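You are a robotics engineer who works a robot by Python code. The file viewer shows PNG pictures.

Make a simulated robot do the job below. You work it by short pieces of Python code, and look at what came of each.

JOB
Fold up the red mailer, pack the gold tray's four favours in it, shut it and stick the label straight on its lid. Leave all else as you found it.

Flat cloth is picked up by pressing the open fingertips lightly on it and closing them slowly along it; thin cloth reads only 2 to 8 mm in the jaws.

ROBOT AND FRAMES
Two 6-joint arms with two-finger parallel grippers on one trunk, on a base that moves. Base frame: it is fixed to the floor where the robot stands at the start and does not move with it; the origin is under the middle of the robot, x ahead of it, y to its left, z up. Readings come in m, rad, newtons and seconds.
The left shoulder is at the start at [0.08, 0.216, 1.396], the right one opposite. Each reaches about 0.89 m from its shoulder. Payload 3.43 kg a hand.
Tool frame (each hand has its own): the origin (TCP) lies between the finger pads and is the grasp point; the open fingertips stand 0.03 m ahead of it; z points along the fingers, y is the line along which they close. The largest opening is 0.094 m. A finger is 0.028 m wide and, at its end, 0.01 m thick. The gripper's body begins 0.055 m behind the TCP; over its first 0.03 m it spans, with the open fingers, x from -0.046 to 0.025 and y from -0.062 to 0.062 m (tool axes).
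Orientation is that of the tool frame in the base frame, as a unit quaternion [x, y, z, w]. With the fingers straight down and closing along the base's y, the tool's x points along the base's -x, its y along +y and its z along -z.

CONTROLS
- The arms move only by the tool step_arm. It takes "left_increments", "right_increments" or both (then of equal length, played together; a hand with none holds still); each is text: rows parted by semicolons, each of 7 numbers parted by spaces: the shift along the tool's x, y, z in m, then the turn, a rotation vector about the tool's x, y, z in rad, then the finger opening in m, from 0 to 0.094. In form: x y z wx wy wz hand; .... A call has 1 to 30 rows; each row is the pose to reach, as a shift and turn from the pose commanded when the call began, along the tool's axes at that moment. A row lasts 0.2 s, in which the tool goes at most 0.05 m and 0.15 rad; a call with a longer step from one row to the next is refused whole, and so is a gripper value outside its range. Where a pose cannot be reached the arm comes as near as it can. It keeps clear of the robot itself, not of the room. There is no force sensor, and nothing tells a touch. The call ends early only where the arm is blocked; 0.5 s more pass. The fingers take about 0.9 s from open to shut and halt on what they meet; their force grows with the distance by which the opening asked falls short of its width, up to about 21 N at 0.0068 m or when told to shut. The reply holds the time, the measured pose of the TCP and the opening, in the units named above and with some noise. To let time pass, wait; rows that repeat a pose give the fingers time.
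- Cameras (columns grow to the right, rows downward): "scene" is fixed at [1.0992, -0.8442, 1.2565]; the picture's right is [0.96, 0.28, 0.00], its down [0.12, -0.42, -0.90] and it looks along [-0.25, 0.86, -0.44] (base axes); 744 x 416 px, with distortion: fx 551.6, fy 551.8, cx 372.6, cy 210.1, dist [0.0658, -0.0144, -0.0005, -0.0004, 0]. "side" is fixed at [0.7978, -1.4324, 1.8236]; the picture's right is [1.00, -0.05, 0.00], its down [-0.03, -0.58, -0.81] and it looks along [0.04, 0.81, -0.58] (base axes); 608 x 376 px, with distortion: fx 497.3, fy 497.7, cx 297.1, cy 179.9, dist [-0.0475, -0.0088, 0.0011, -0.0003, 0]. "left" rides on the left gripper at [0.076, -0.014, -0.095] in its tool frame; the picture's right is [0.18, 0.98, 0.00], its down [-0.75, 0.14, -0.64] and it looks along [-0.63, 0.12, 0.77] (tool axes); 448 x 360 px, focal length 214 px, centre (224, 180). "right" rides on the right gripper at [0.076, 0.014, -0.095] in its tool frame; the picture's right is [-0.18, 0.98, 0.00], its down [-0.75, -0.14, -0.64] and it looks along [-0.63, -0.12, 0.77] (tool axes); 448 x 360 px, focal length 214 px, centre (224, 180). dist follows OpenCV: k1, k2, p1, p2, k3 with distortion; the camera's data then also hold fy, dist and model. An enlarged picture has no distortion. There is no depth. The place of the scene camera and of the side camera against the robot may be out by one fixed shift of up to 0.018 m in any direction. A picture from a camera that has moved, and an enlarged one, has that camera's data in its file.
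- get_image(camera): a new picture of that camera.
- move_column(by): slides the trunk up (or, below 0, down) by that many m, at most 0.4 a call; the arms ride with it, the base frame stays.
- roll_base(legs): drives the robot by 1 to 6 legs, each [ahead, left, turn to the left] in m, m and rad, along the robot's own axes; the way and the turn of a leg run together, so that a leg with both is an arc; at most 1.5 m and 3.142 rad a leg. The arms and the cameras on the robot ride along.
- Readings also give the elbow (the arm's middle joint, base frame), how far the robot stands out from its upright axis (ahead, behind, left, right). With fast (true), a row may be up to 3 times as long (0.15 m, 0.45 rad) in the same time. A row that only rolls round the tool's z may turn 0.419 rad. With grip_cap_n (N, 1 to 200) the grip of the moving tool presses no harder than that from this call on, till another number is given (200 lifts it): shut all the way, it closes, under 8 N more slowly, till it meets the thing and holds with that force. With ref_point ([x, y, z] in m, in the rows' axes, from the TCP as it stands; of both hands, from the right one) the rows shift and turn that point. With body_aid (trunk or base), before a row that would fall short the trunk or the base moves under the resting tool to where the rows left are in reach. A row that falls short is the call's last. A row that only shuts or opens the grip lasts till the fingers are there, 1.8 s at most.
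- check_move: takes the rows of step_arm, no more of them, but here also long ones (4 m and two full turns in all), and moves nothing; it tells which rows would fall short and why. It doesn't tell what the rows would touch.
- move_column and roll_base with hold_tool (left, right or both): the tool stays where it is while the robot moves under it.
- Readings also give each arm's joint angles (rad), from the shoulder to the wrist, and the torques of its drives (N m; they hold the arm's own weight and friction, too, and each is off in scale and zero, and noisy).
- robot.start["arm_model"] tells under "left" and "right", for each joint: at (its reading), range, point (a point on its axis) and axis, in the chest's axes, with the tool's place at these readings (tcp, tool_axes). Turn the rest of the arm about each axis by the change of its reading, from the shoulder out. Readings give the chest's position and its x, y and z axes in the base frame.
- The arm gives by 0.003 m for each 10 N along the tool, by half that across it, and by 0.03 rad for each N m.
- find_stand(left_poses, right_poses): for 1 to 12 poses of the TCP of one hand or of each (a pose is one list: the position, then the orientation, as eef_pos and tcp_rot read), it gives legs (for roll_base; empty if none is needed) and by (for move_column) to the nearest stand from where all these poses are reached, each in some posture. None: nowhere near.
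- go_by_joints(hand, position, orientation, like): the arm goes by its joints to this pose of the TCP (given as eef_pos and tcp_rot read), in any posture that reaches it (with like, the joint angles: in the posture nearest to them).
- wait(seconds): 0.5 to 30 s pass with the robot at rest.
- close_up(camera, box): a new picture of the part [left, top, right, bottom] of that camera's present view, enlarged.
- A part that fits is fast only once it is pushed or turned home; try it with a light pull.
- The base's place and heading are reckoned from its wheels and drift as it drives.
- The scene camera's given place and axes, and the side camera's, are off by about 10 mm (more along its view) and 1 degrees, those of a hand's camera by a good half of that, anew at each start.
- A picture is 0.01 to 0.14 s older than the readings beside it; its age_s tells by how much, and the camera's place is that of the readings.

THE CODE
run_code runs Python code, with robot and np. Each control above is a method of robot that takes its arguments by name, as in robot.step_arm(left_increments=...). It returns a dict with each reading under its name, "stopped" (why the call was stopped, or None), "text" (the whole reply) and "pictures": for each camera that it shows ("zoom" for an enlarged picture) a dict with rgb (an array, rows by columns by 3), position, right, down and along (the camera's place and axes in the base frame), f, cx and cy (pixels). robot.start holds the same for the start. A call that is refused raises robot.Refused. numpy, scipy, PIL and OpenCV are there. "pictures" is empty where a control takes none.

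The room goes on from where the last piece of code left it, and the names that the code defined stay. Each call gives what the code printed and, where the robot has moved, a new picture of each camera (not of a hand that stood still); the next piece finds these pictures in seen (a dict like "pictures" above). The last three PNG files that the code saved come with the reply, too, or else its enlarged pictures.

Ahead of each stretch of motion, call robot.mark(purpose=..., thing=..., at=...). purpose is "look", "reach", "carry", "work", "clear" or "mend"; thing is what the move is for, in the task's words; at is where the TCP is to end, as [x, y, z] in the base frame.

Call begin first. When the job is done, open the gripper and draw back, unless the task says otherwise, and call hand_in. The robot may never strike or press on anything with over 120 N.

Request:
begin()

```text
The code runs in /workdir/runs/start0.
time_s: 0.0
left_eef_pos: [0.5737, 0.3063, 0.9837]
left_tcp_rot: [-0.001, 1.0, 0.0, 0.0]
left_finger_gap: 0.0938
left_joint angles: [0.182, 0.475, 0.0, 1.527, 0.0, -2.0, -0.182]
left_joint torques: [-1.38, 16.44, 0.39, 5.22, 0.07, 0.13, -0.2]
left_elbow: [0.2757, 0.2488, 1.0909]
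right_eef_pos: [0.5771, -0.3044, 0.9311]
right_tcp_rot: [0.0, 1.0, 0.0, -0.001]
right_finger_gap: 0.094
right_joint angles: [0.176, 0.447, 0.0, 1.403, 0.0, -1.848, -0.176]
right_joint torques: [0.03, 20.61, 0.92, 5.85, -0.02, 0.08, 0.08]
right_elbow: [0.2684, -0.2501, 1.0855]
trunk travel left (down, up): [-0.727, 0.113]
robot x, y, heading: [-0.004, -0.0003, 0.001]
stands out: [0.624, 0.332, 0.368, 0.366]
chest position: [0.001, 0.0001, 1.3956]
chest axes: [[1.0, 0.0, -0.0003], [0.0, 1.0, 0.0], [0.0003, 0.0, 1.0]]
at 0 s; pictures: scene, right, left, side
```

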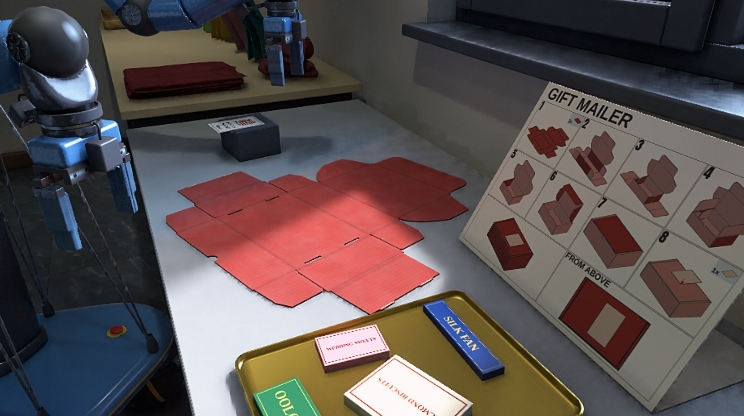

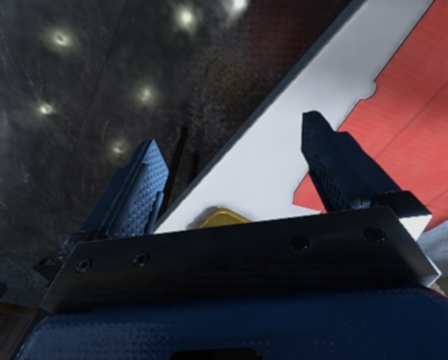

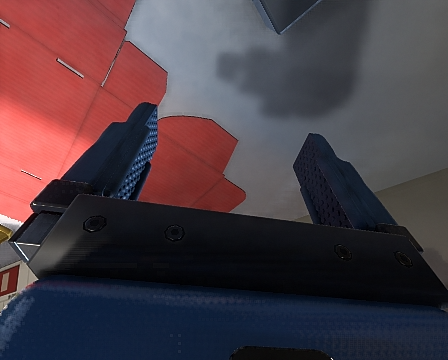

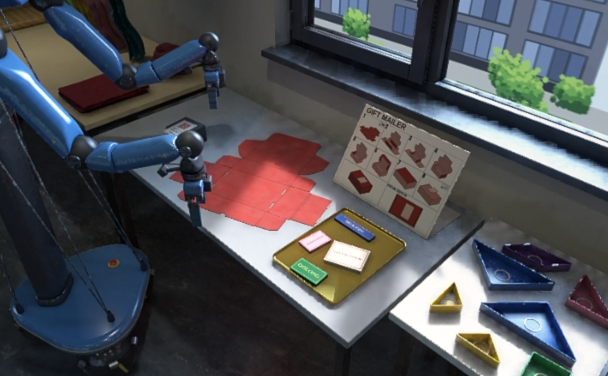

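```python
import json
print({k:(v if k not in('pictures',) else list(v.keys())) for k,v in robot.start.items()})
for c,p in robot.start['pictures'].items():
    print(c,{k:v for k,v in p.items() if k!='rgb'})
r=robot.close_up(camera='scene',box=[450,70,744,416])
```

```text
{'stopped': None, 'text': 'time_s: 0.0\nleft_eef_pos: [0.5737, 0.3063, 0.9837]\nleft_tcp_rot: [-0.001, 1.0, 0.0, 0.0]\nleft_finger_gap: 0.0938\nleft_joint angles: [0.182, 0.475, 0.0, 1.527, 0.0, -2.0, -0.182]\nleft_joint torques: [-1.38, 16.44, 0.39, 5.22, 0.07, 0.13, -0.2]\nleft_elbow: [0.2757, 0.2488, 1.0909]\nright_eef_pos: [0.5771, -0.3044, 0.9311]\nright_tcp_rot: [0.0, 1.0, 0.0, -0.001]\nright_finger_gap: 0.094\nright_joint angles: [0.176, 0.447, 0.0, 1.403, 0.0, -1.848, -0.176]\nright_joint torques: [0.03, 20.61, 0.92, 5.85, -0.02, 0.08, 0.08]\nright_elbow: [0.2684, -0.2501, 1.0855]\ntrunk travel left (down, up): [-0.727, 0.113]\nrobot x, y, heading: [-0.004, -0.0003, 0.001]\nstands out: [0.624, 0.332, 0.368, 0.366]\nchest position: [0.001, 0.0001, 1.3956]\nchest axes: [[1.0, 0.0, -0.0003], [0.0, 1.0, 0.0], [0.0003, 0.0, 1.0]]', 'time_s': 0.0, 'left_eef_pos': [0.5737, 0.3063, 0.9837], 'left_tcp_rot': [-0.001, 1.0, 0.0, 0.0], 'left_finger_gap': 0.0938, 'left_joint angles': [0.182, 0.475, 0.0, 1.527, 0.0, -2.0, -0.182], 'left_joint torques': [-1.38, 16.44, 0.39, 5.22, 0.07, 0.13, -0.2], 'left_elbow': [0.2757, 0.2488, 1.0909], 'right_eef_pos': [0.5771, -0.3044, 0.9311], 'right_tcp_rot': [0.0, 1.0, 0.0, -0.001], 'right_finger_gap': 0.094, 'right_joint angles': [0.176, 0.447, 0.0, 1.403, 0.0, -1.848, -0.176], 'right_joint torques': [0.03, 20.61, 0.92, 5.85, -0.02, 0.08, 0.08], 'right_elbow': [0.2684, -0.2501, 1.0855], 'trunk travel left (down, up)': [-0.727, 0.113], 'robot x, y, heading': [-0.004, -0.0003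, 0.001], 'stands out': [0.624, 0.332, 0.368, 0.366], 'chest position': [0.001, 0.0001, 1.3956], 'chest axes': [[1.0, 0.0, -0.0003], [0.0, 1.0, 0.0], [0.0003, 0.0, 1.0]], 'pictures': ['scene', 'right', 'left', 'side'], 'arm_model': {'left': {'at': [0.18099, 0.47438, 0.0, 1.52646, 0.0, -2.00085, -0.18099], 'range': [[-1.8675, 1.8675], [-1.15192, 2.16421], [0.0, 0.0], [0.03491, 2.56563], [-2.86234, 2.86234], [-2.00713, 2.00713], [-3.00197, 3.00197]], 'point': [[0.0796, 0.2156, 0.1021], [0.0796, 0.2156, 0.0002], [0.1285, 0.2246, -0.0965], [0.275, 0.2514, -0.3052], [0.381, 0.2708, -0.2964], [0.574, 0.3061, -0.2064], [0.5741, 0.3061, -0.2764]], 'axis': [[-0.0003, 0.0, 1.0], [0.18, -0.9837, 0.0001], [0.0, 0.0, 0.0], [0.18, -0.9837, 0.0001], [-0.894, -0.1636, -0.4172], [0.1801, -0.9837, 0.0], [-0.0003, -0.0001, 1.0]], 'slides': [False, False, False, False, False, False, False], 'tcp': [0.5741, 0.3061, -0.4114], 'tool_axes': [[-1.0, -0.0001, -0.0003], [-0.0001, 1.0, 0.0001], [0.0003, 0.0001, -1.0]]}, 'right': {'at': [0.17593, 0.44611, 0.0, 1.40255, 0.0, -1.84865, -0.17593], 'range': [[-1.8675, 1.8675], [-1.15192, 2.16421], [0.0, 0.0], [0.03491, 2.56563], [-2.86234, 2.86234], [-2.00713, 2.00713], [-3.00197, 3.00197]], 'point': [[0.0796, -0.2156, 0.1021], [0.0796, -0.2156, 0.0002], [0.1258, -0.2238, -0.0978], [0.2665, -0.2489, -0.3107], [0.3728, -0.2677, -0.3184], [0.5772, -0.3041, -0.2591], [0.5772, -0.3041, -0.3291]], 'axis': [[0.0003, 0.0, -1.0], [-0.1751, -0.9846, 0.0], [0.0, 0.0, 0.0], [-0.1751, -0.9846, 0.0], [0.9467, -0.1684, 0.2746], [-0.1751, -0.9846, 0.0], [0.0004, -0.0001, -1.0]], 'slides': [False, False, False, False, False, False, False], 'tcp': [0.5773, -0.3041, -0.4641], 'tool_axes': [[-1.0, 0.0, -0.0004], [0.0, 1.0, -0.0001], [0.0004, -0.0001, -1.0]]}}}
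scene {'position': array([ 1.0992, -0.8442,  1.2565]), 'right': array([0.9605, 0.2783, 0.    ]), 'down': array([ 0.1231, -0.4249, -0.8968]), 'along': array([-0.2496,  0.8614, -0.4424]), 'f': 551.6, 'cx': 372.6, 'cy': 210.1, 'fy': 551.8, 'dist': array([ 0.0658, -0.0144, -0.0005, -0.0004,  0.    ]), 'model': 'radial', 'age_s': 0.093}
right {'position': array([ 0.5027, -0.2893,  1.0259]), 'right': array([ 1.837e-01,  9.830e-01, -2.000e-04]), 'down': array([ 0.7536, -0.1407,  0.6421]), 'along': array([ 0.6311, -0.118 , -0.7667]), 'f': 213.9, 'cx': 224.0, 'cy': 180.0, 'age_s': 0.047}
left {'position': array([0.5007, 0.2906, 1.0783]), 'right': array([-1.852e-01,  9.827e-01, -6.000e-04]), 'down': array([0.7539, 0.1425, 0.6412]), 'along': array([ 0.6302,  0.1183, -0.7673]), 'f': 213.9, 'cx': 224.0, 'cy': 180.0, 'age_s': 0.021}
side {'position': array([ 0.7978, -1.4324,  1.8236]), 'right': array([ 0.999 , -0.0454,  0.    ]), 'down': array([-0.0265, -0.5843, -0.8111]), 'along': array([ 0.0368,  0.8103, -0.5849]), 'f': 497.3, 'cx': 297.1, 'cy': 179.9, 'fy': 497.7, 'dist': array([-0.0475, -0.0088,  0.0011, -0.0003,  0.    ]), 'model': 'radial', 'age_s': 0.065}
at 0 s; pictures: 002_zoom.png
```

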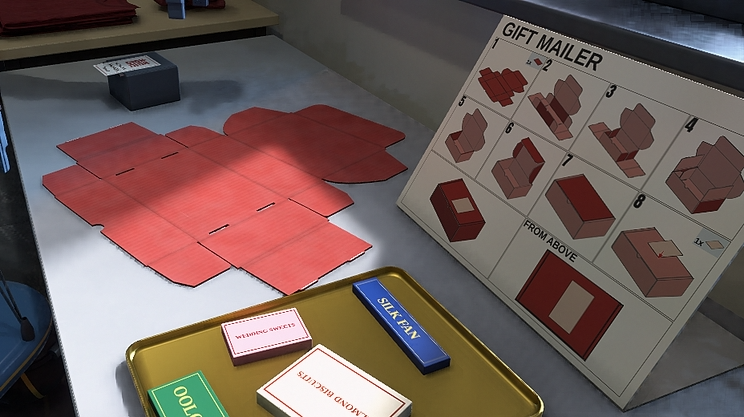

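```python
from PIL import Image
import cv2, os
def zoom(cam,box,name=None):
    r=robot.close_up(camera=cam,box=box)
    p=r['pictures']['zoom']
    if name: Image.fromarray(p['rgb']).save(name)
    return p
z1=zoom('scene',[510,100,650,180],'z1.png')
z2=zoom('scene',[604,140,744,260],'z2.png')
z3=zoom('scene',[480,150,620,280],'z3.png')
print({k:v for k,v in z1.items() if k!='rgb'}, z1['rgb'].shape)
```

```text
{'position': array([ 1.0992, -0.8442,  1.2565]), 'right': array([0.9605, 0.2783, 0.    ]), 'down': array([ 0.1231, -0.4249, -0.8968]), 'along': array([-0.2496,  0.8614, -0.4424]), 'f': 2883.7, 'cx': -699.5, 'cy': 571.3, 'age_s': 0.093} (417, 744, 3)
at 0 s; pictures: z1.png, z2.png, z3.png
```

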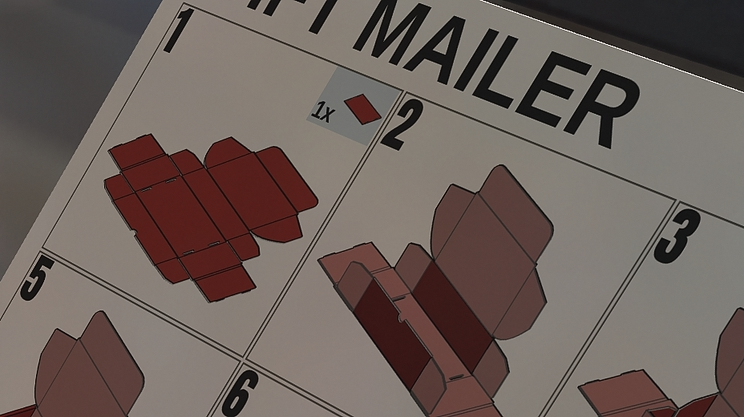

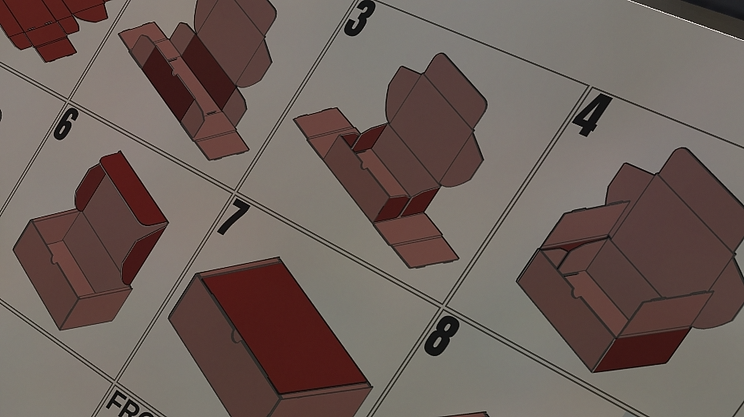

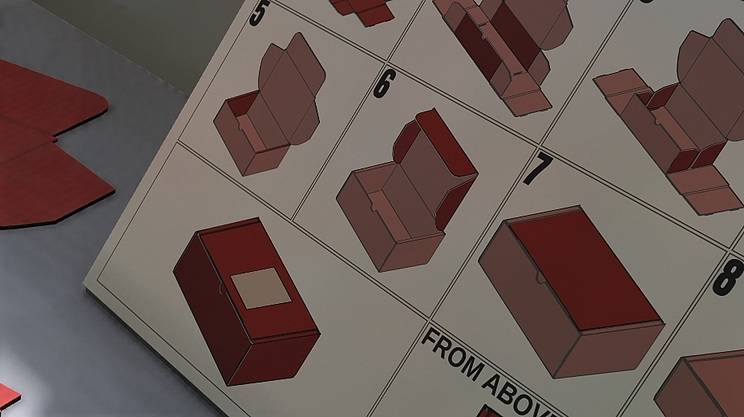

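```python
def proj(p,P):
    P=np.atleast_2d(P)-p['position']
    x=P@p['right'];y=P@p['down'];z=P@p['along']
    x=x/z;y=y/z
    if 'dist' in p and p['dist'] is not None:
        k1,k2,p1,p2,k3=p['dist'];r2=x*x+y*y
        rad=1+k1*r2+k2*r2*r2+k3*r2**3
        x,y=x*rad+2*p1*x*y+p2*(r2+2*x*x), y*rad+p1*(r2+2*y*y)+2*p2*x*y
    return np.stack([x*p['f']+p['cx'],y*p.get('fy',p['f'])+p['cy']],1)
def ray(p,uv):
    uv=np.atleast_2d(np.array(uv,float))
    if 'dist' in p and p['dist'] is not None:
        K=np.array([[p['f'],0,p['cx']],[0,p.get('fy',p['f']),p['cy']],[0,0,1]])
        n=cv2.undistortPoints(uv.reshape(-1,1,2),K,np.array(p['dist'])).reshape(-1,2)
    else:
        n=(uv-[p['cx'],p['cy']])/p['f']
    d=n[:,:1]*p['right']+n[:,1:]*p['down']+p['along']
    return d/np.linalg.norm(d,axis=1,keepdims=True)
def onz(p,uv,z):
    d=ray(p,uv); t=(z-p['position'][2])/d[:,2]
    return p['position']+d*t[:,None]
def tri(obs):
    A=np.zeros((3,3));b=np.zeros(3)
    for p,uv in obs:
        d=ray(p,uv)[0];M=np.eye(3)-np.outer(d,d);A+=M;b+=M@p['position']
    X=np.linalg.solve(A,b)
    err=[np.linalg.norm(np.cross(X-p['position'],ray(p,uv)[0])) for p,uv in obs]
    return X,err
S=robot.start['pictures']
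# board rectification: mosaics from zooms
tiles=[]
for bx in ([440,70,620,171],[564,70,744,171],[440,150,620,251],[564,150,744,251],[440,230,620,331],[564,230,744,331],[440,315,620,416],[564,315,744,416]):
    tiles.append(zoom('scene',bx))
sc=S['scene']
quad=np.array([[551,82],[459,238],[652,410],[800,150]],float)
def mosaic(tiles,pts):
    H,W=pts.shape[:2]; out=np.zeros((H,W,3),np.uint8); best=np.full((H,W),-1e9)
    for t in tiles:
        uv=proj(t,pts.reshape(-1,3)).reshape(H,W,2).astype(np.float32)
        h,w=t['rgb'].shape[:2]
        m=np.minimum(np.minimum(uv[...,0],w-1-uv[...,0]),np.minimum(uv[...,1],h-1-uv[...,1]))
        im=cv2.remap(t['rgb'],uv[...,0],uv[...,1],cv2.INTER_CUBIC)
        k=(m>0)&(m>best); out[k]=im[k]; best[k]=m[k]
    return out
b=[tri([(sc,[551,82]),(S['side'],[366,104])]),tri([(sc,[459,238]),(S['side'],[333,180])]),tri([(sc,[652,410]),(S['side'],[427,239])])]
print(b)
A,B,C=[x[0] for x in b]
u=np.linspace(0,1,1500);v=np.linspace(0,1,1150)
pts=A+u[None,:,None]*(C-B)+v[:,None,None]*(B-A)
im=mosaic(tiles,pts)
im=np.clip(im.astype(float)*1.8,0,255).astype(np.uint8)
Image.fromarray(im).save('board.png')
```

```text
[(array([1.11654739, 0.10581816, 1.03634071]), [np.float64(0.011305497266294118), np.float64(0.011305497266294734)]), (array([1.00102988, 0.04942795, 0.75646746]), [np.float64(0.006922706681755567), np.float64(0.006922706681755664)]), (array([ 1.32433872, -0.13550137,  0.6161606 ]), [np.float64(0.004160415086858651), np.float64(0.0041604150868585444)])]
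at 0 s; pictures: board.png
```

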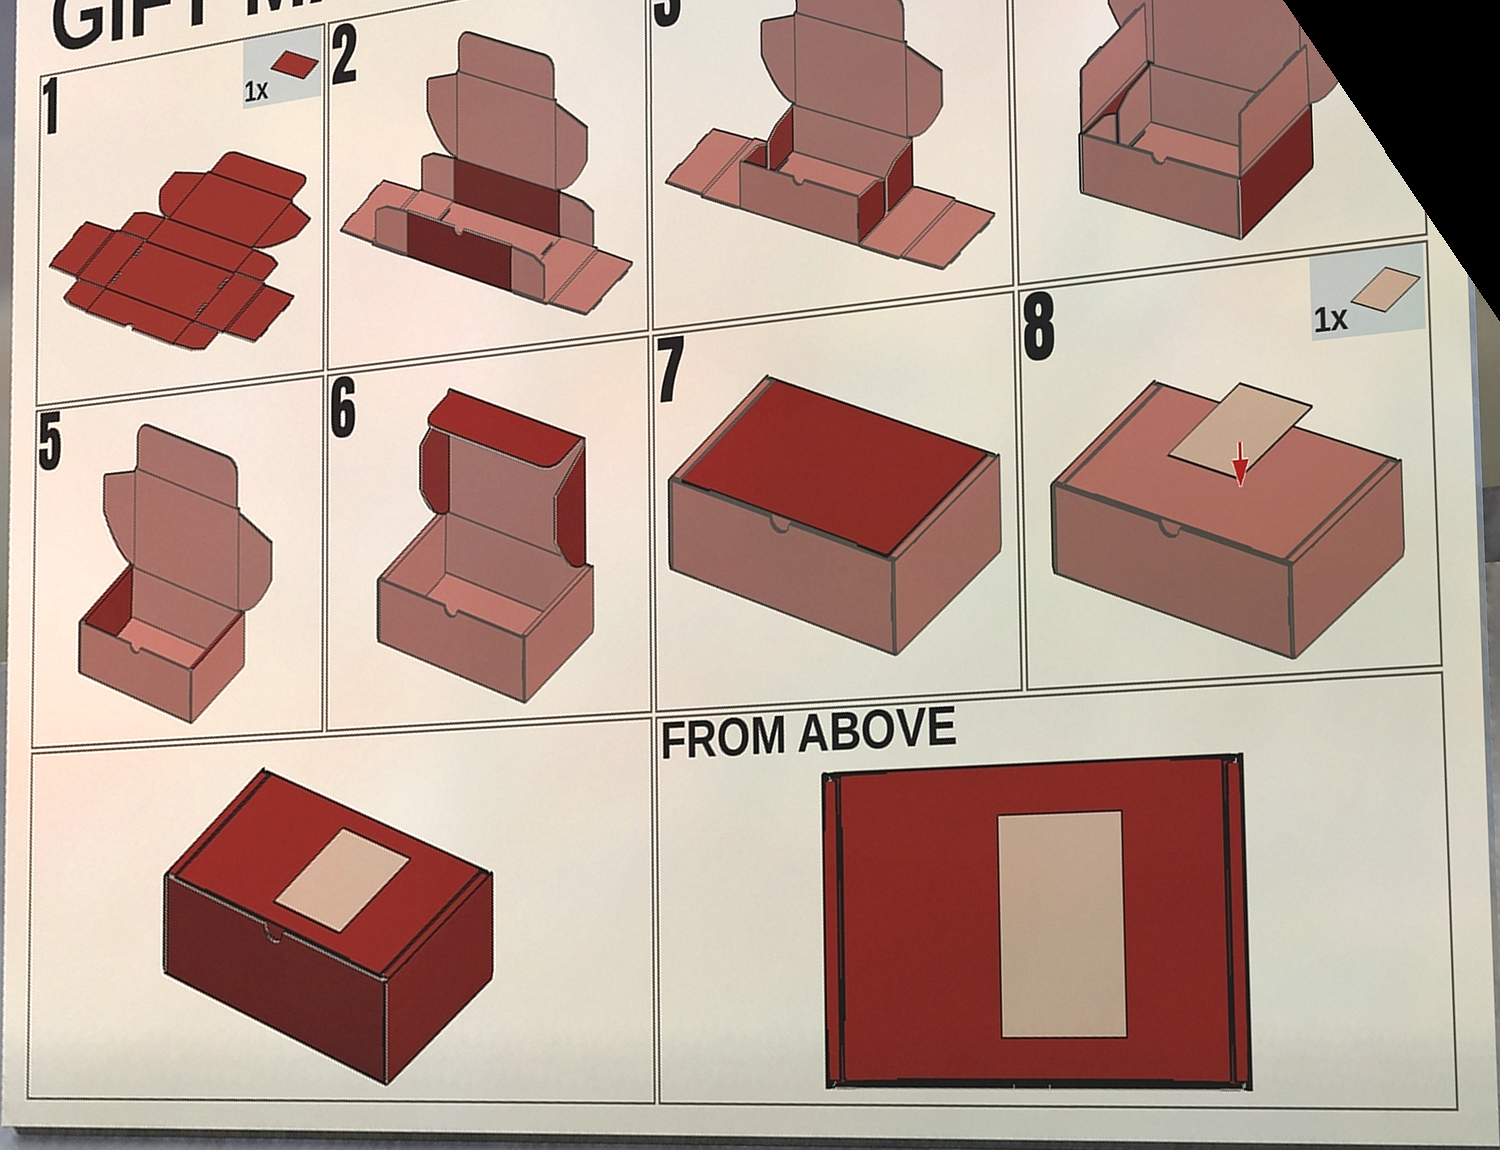

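```python
zs=zoom('scene',[150,140,480,325],'z1.png')
zd=zoom('side',[150,115,350,239],'z2.png')
zl=zoom('scene',[190,100,310,167],'z3.png')
for z in (zs,zd,zl): print({k:v for k,v in z.items() if k in('f','cx','cy')}, z['rgb'].shape)
```

```text
{'f': 1246.7, 'cx': 499.8, 'cy': 158.0} (417, 744, 3)
{'f': 1505.5, 'cx': 447.4, 'cy': 197.8} (378, 608, 3)
{'f': 3437.6, 'cx': 1130.9, 'cy': 683.1} (417, 744, 3)
at 0 s; pictures: z1.png, z2.png, z3.png
```

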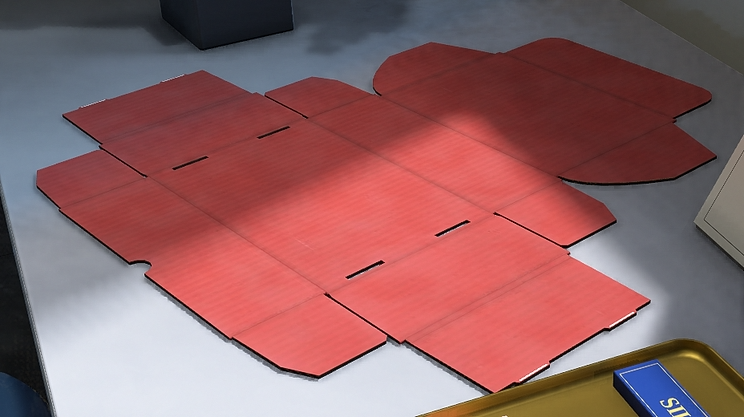

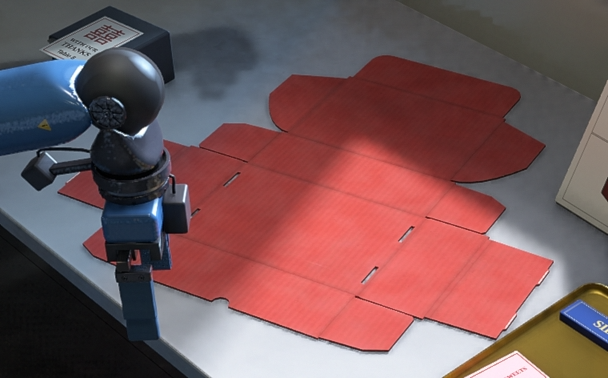

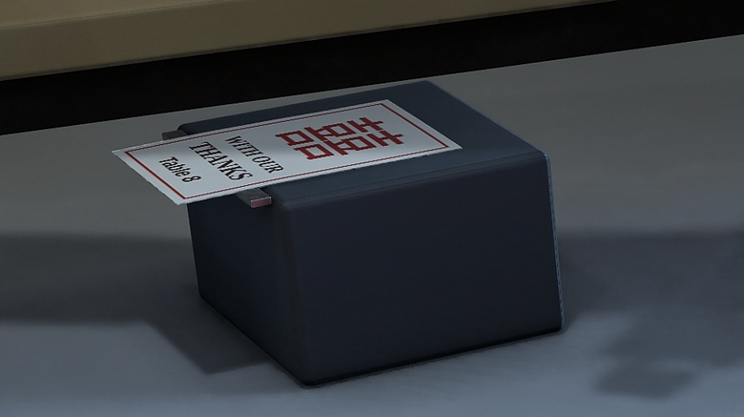

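```python
pairs={'sideR_far':([650,301],[553,262]),'sideR_near':([497,392],[496,338]),'earFR':([319,377],[388,350]),'earFR2':([387,341],[413,318]),
'lidflapR':([716,157],[545,146]),'lidflapL':([431,42],[293,75]),'slotR1':([365,269],[370,275]),'slotR2':([452,228],[406,235]),'slotL2':([273,132],[232,179]),'earBR':([615,221],[504,208])}
for k,(a,b) in pairs.items():
    X,e=tri([(zs,a),(zd,b)]);print(k,X.round(4),np.round(e,4))
for c in ('left','right'):
    p=robot.get_image(camera=c)['pictures'][c]
    Image.fromarray(p['rgb']).resize((1344,1080),Image.BICUBIC).save(c+'.png')
```

```text
sideR_far [ 0.9853 -0.0607  0.7447] [0.0064 0.0064]
sideR_near [ 0.9075 -0.1938  0.7437] [0.0034 0.0034]
earFR [ 0.7895 -0.2167  0.7495] [0.002 0.002]
earFR2 [ 0.8179 -0.1632  0.7484] [0.0024 0.0024]
lidflapR [1.0009 0.1634 0.7588] [0.0098 0.0098]
lidflapL [0.6726 0.3402 0.7675] [0.0098 0.0098]
slotR1 [ 0.7718 -0.0911  0.7556] [0.0046 0.0046]
slotR2 [ 0.8154 -0.0149  0.7554] [0.0064 0.0064]
slotL2 [0.6037 0.0995 0.7622] [0.0062 0.0062]
earBR [0.9368 0.0423 0.7496] [0.0073 0.0073]
at 0 s; pictures: left.png, right.png
```

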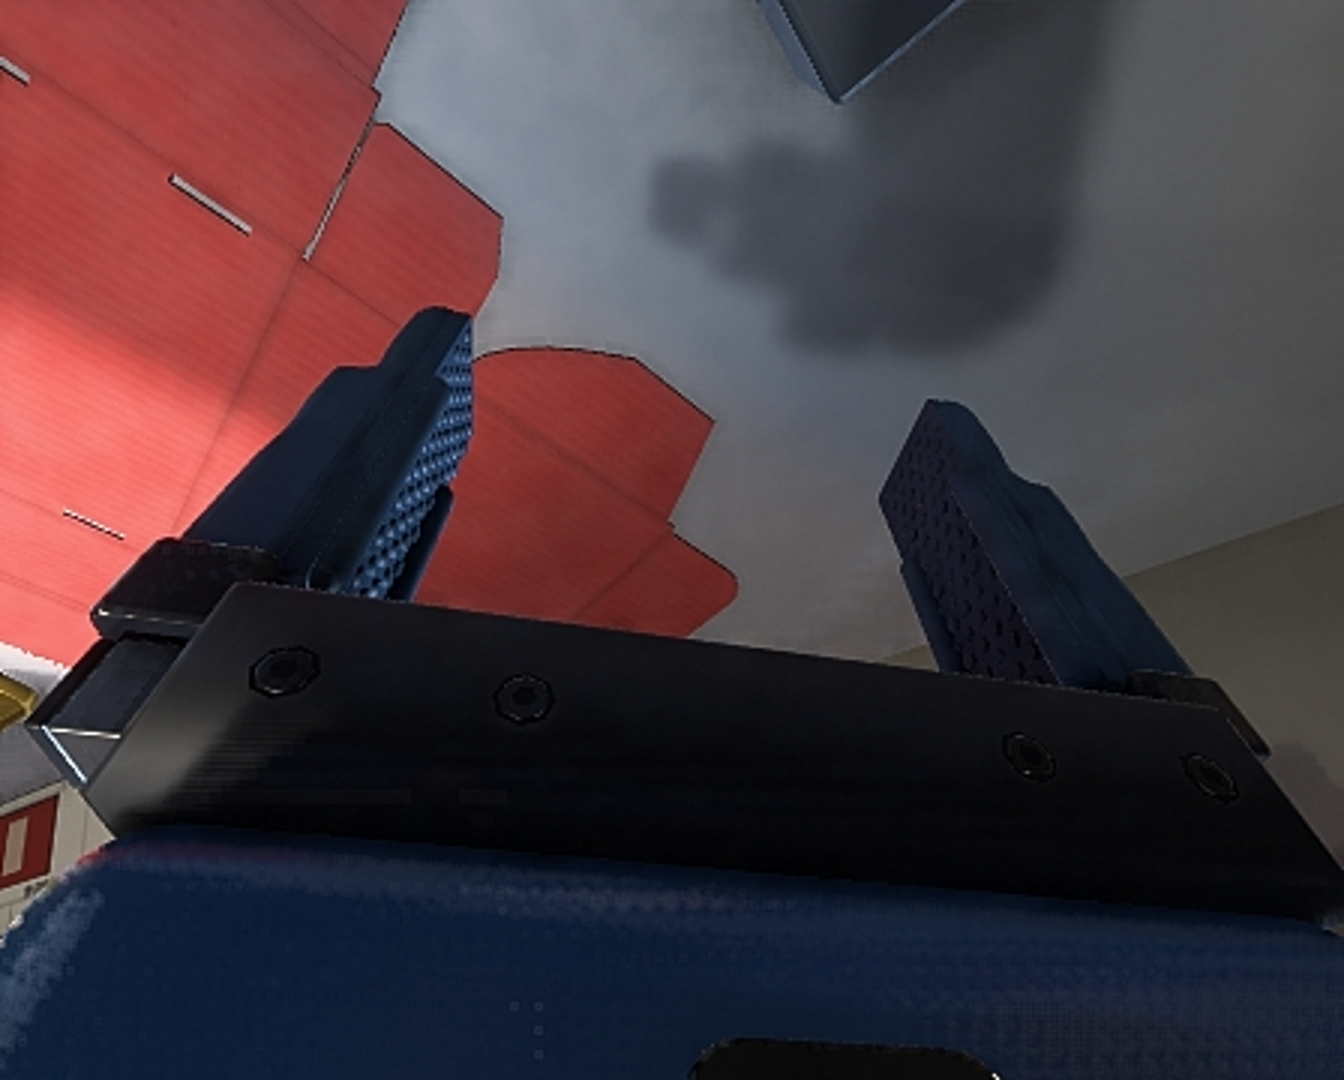

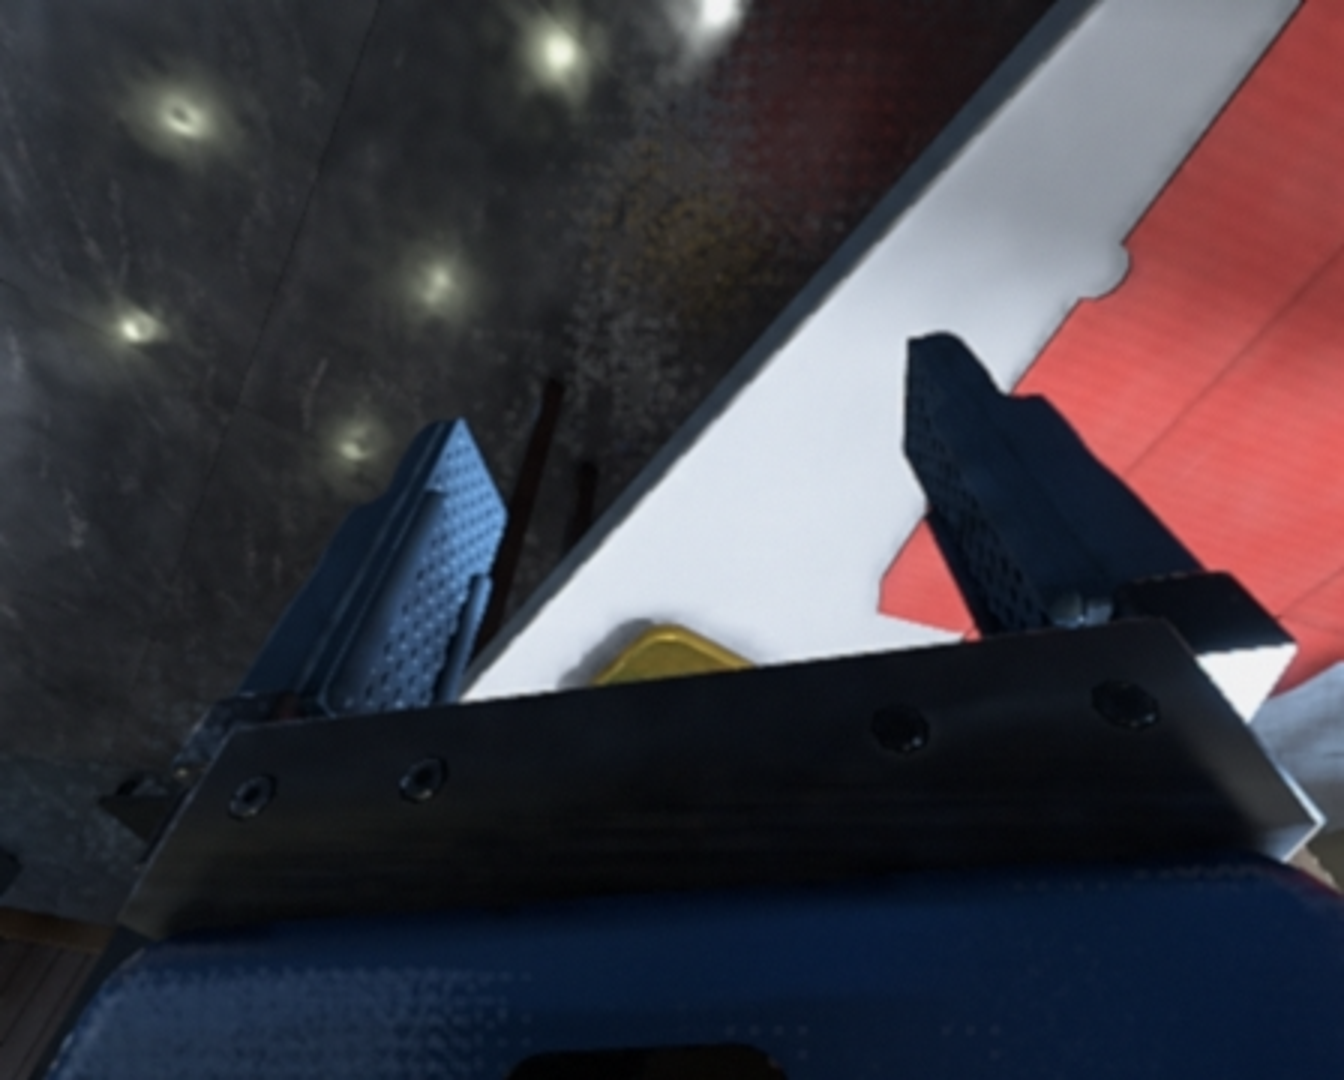

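```python
def tiles_for(cam,x0,y0,x1,y1,w):
    W,H={'scene':(744,416),'side':(608,376),'left':(448,360),'right':(448,360)}[cam]
    h=w*H/W; out=[]
    nx=max(1,int(np.ceil((x1-x0)/(w*0.88))));ny=max(1,int(np.ceil((y1-y0)/(h*0.88))))
    for xx in np.linspace(x0,max(x0,x1-w),nx):
        for yy in np.linspace(y0,max(y0,y1-h),ny):
            out.append(zoom(cam,[int(xx),int(yy),int(xx+w),int(yy+h)]))
    return out
T0={}
T0['scene']=tiles_for('scene',120,100,600,416,150)
T0['side']=tiles_for('side',120,100,440,330,120)
T0['left']=tiles_for('left',0,0,330,260,150)
T0['right']=tiles_for('right',180,0,448,260,150)
print({k:len(v) for k,v in T0.items()})
def topdown(tiles,z,c=(0.75,0.03),ang=np.radians(60),half=(0.42,0.34),res=0.0006):
    # image up = direction ang ; image right = ang-90
    eb=np.array([np.cos(ang),np.sin(ang),0]);er=np.array([np.sin(ang),-np.cos(ang),0])
    u=np.arange(-half[0],half[0],res);v=-np.arange(-half[1],half[1],res)
    pts=np.array([c[0],c[1],z])+u[None,:,None]*er+v[:,None,None]*eb
    return mosaic(tiles,pts),pts
for c in ('scene','side','left'):
    im,pts=topdown(T0[c],0.755);Image.fromarray(im).save('td_%s.png'%c)
```

```text
{'scene': 20, 'side': 16, 'left': 9, 'right': 9}
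at 0 s; pictures: td_scene.png, td_side.png, td_left.png
```

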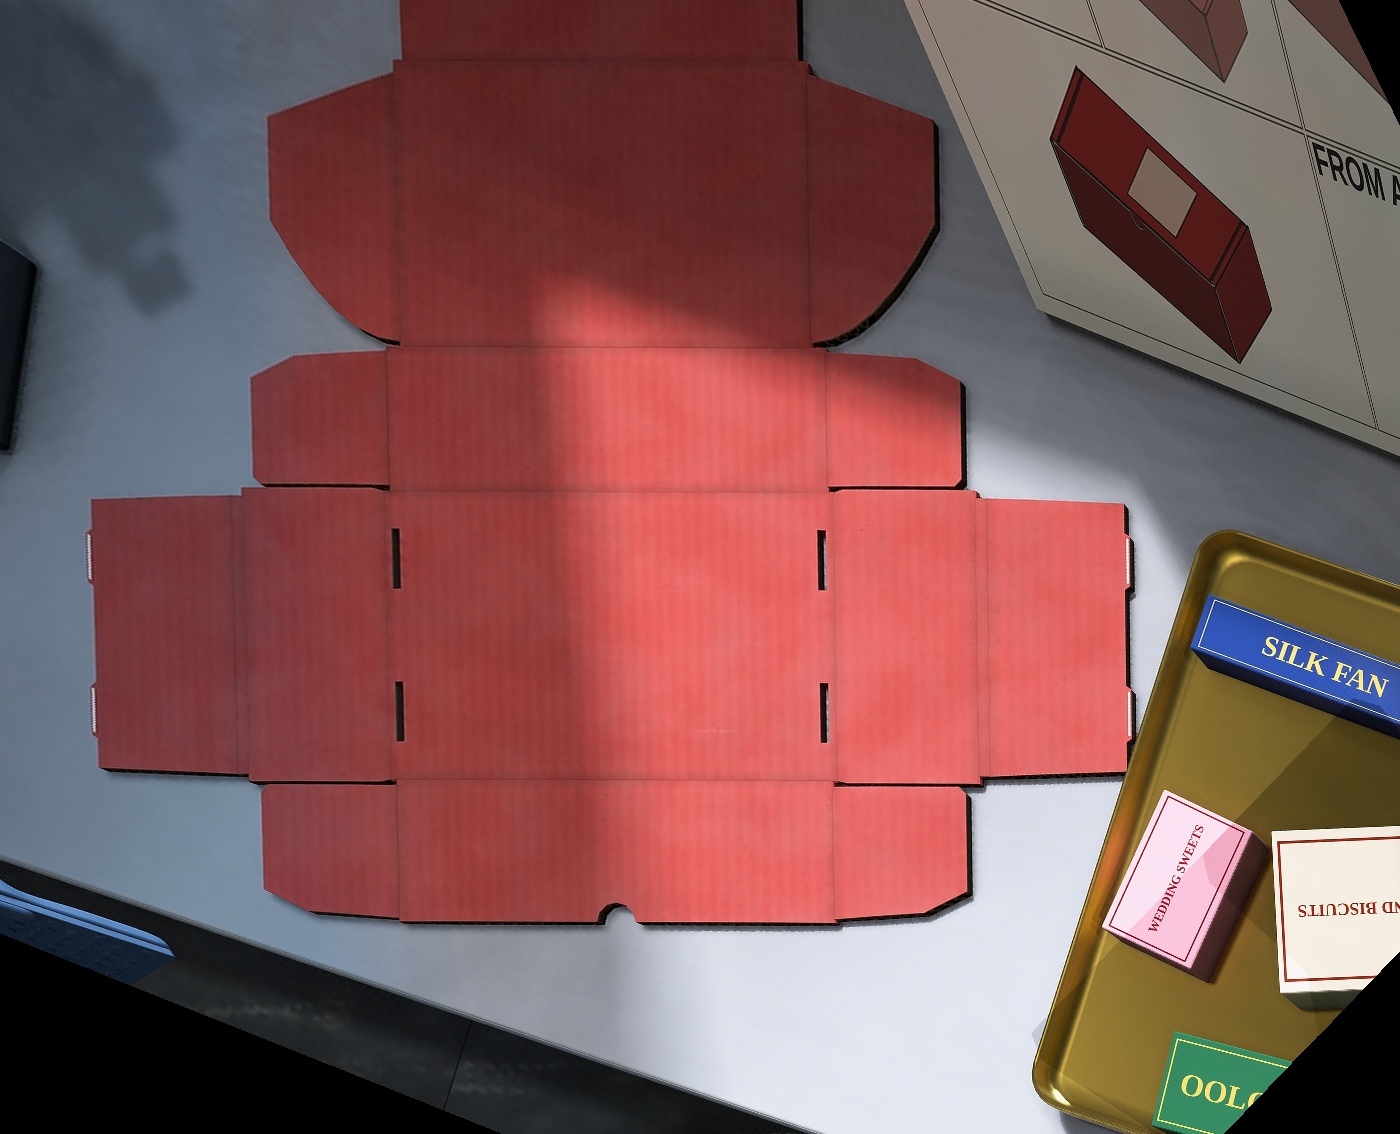

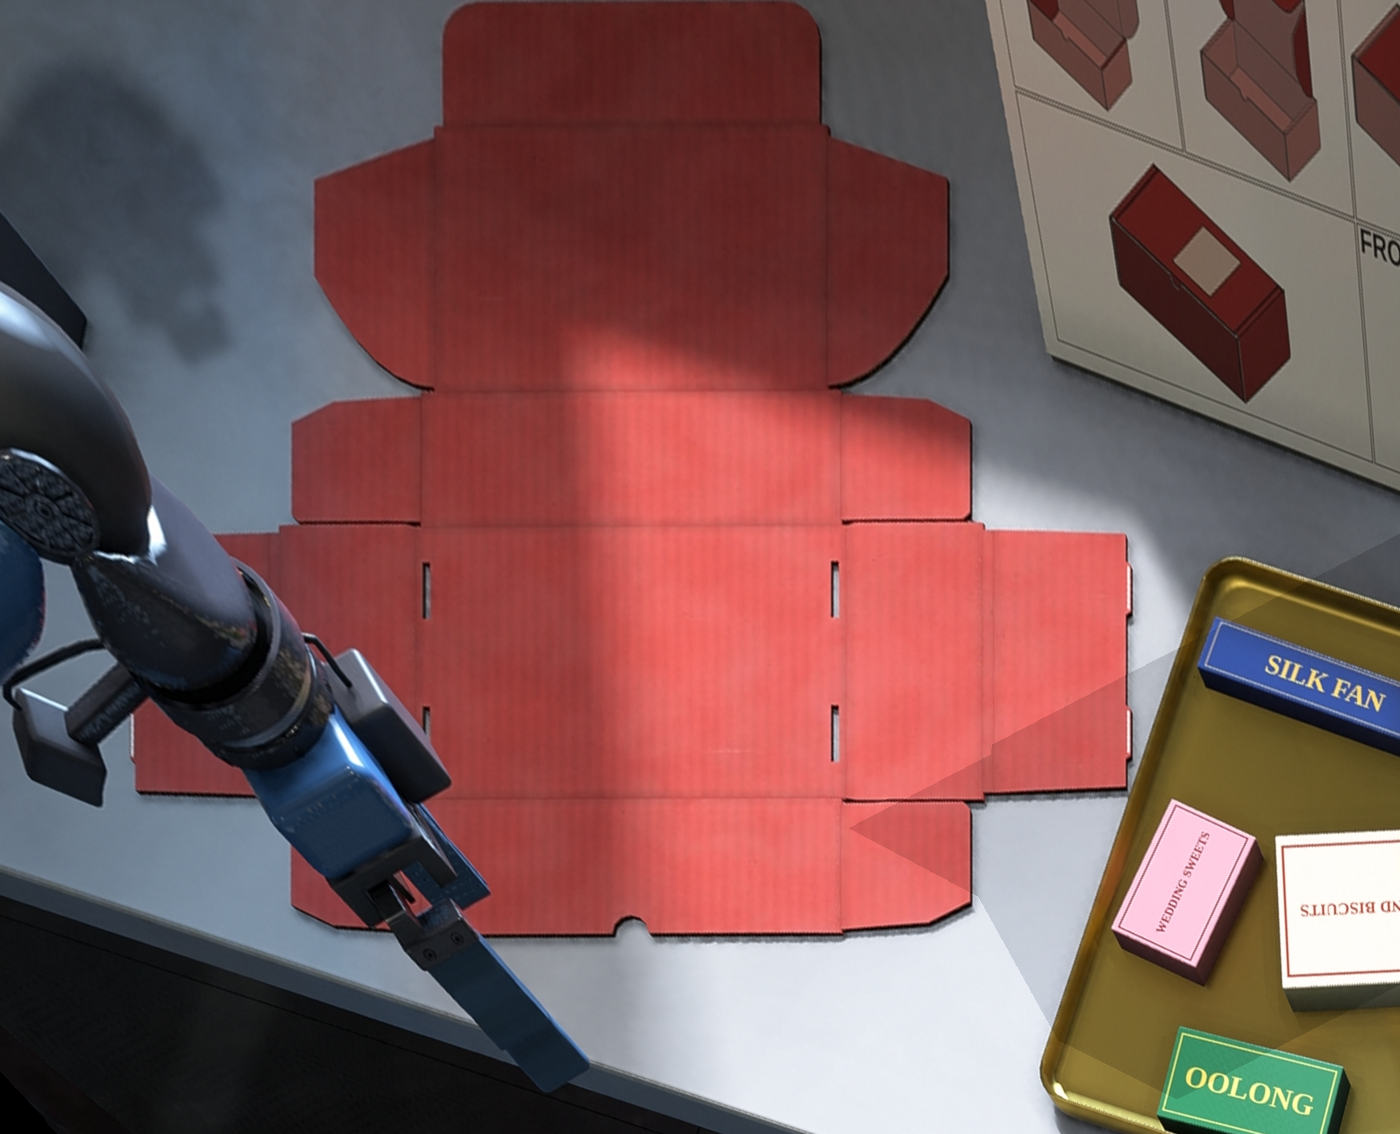

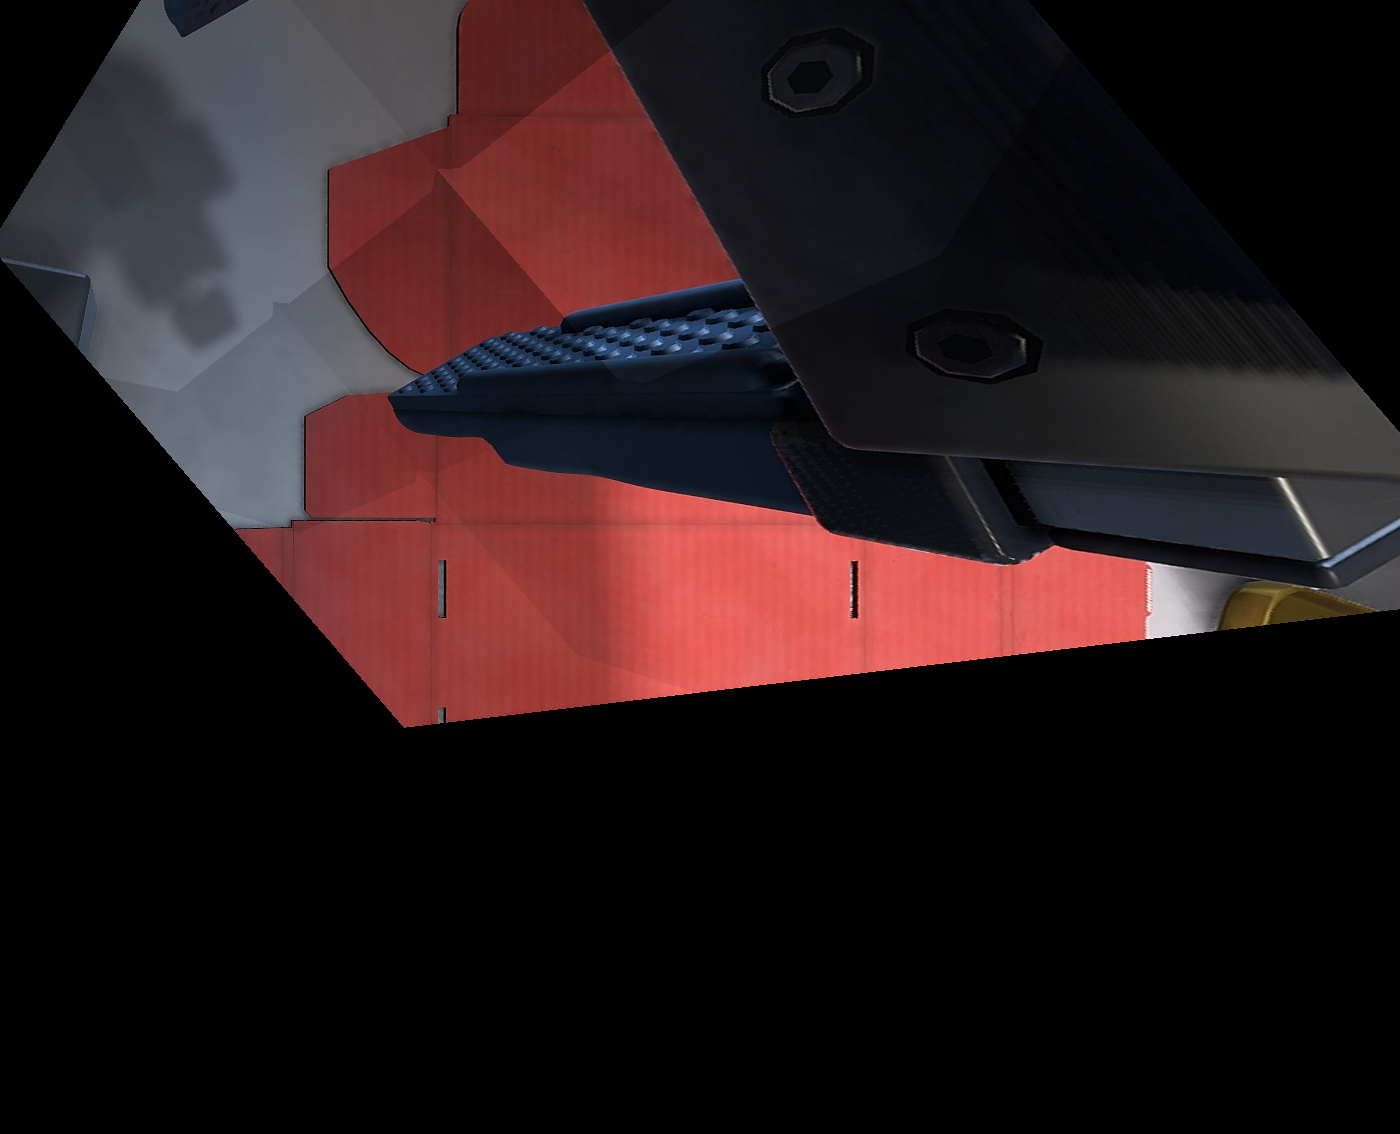

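```python
im,pts=topdown(T0['right'],0.755);Image.fromarray(im).save('td_right.png')
G={}
G['scR']=zoom('scene',[0,130,230,259]);G['scL']=zoom('scene',[220,10,360,89])
G['sdR']=zoom('side',[140,160,260,234]);G['sdL']=zoom('side',[160,50,270,118])
def sheet(ims,cols=2,name='sheet.png',scale=1):
    ims=[np.array(Image.fromarray(i).resize((int(i.shape[1]*scale),int(i.shape[0]*scale)),Image.BICUBIC)) if scale!=1 else i for i in ims]
    h=max(i.shape[0] for i in ims);w=max(i.shape[1] for i in ims)
    rows=(len(ims)+cols-1)//cols
    out=np.zeros((h*rows,w*cols,3),np.uint8)
    for k,i in enumerate(ims):
        out[(k//cols)*h:(k//cols)*h+i.shape[0],(k%cols)*w:(k%cols)*w+i.shape[1]]=i
    Image.fromarray(out).save(name)
    return w,h
def bright(im,g=0.7): return (255*(im/255.)**g).astype(np.uint8)
def draw(p,P,col=(0,255,0),im=None,r=2):
    im=p['rgb'].copy() if im is None else im
    for u,v in proj(p,P):
        if np.isfinite(u) and abs(u)<1e4 and abs(v)<1e4: cv2.circle(im,(int(round(u)),int(round(v))),r,col,-1)
    return im
from scipy.spatial.transform import Rotation as Rot
def tips(pos,quat,gap):
    R=Rot.from_quat(quat).as_matrix()
    L=[[sx*0.014,sy*(gap/2+d),0.03] for sy in(-1,1) for sx in(-1,1) for d in(0,0.01)]
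    return np.array(pos)+np.array(L)@R.T
st=robot.start
tR=tips(st['right_eef_pos'],st['right_tcp_rot'],0.094);tL=tips(st['left_eef_pos'],st['left_tcp_rot'],0.094)
print(sheet([draw(G[k],tR if k[-1]=='R' else tL,im=bright(G[k]['rgb'])) for k in G],name='sheet.png'))
```

```text
(744, 417)
at 0 s; pictures: td_right.png, sheet.png
```

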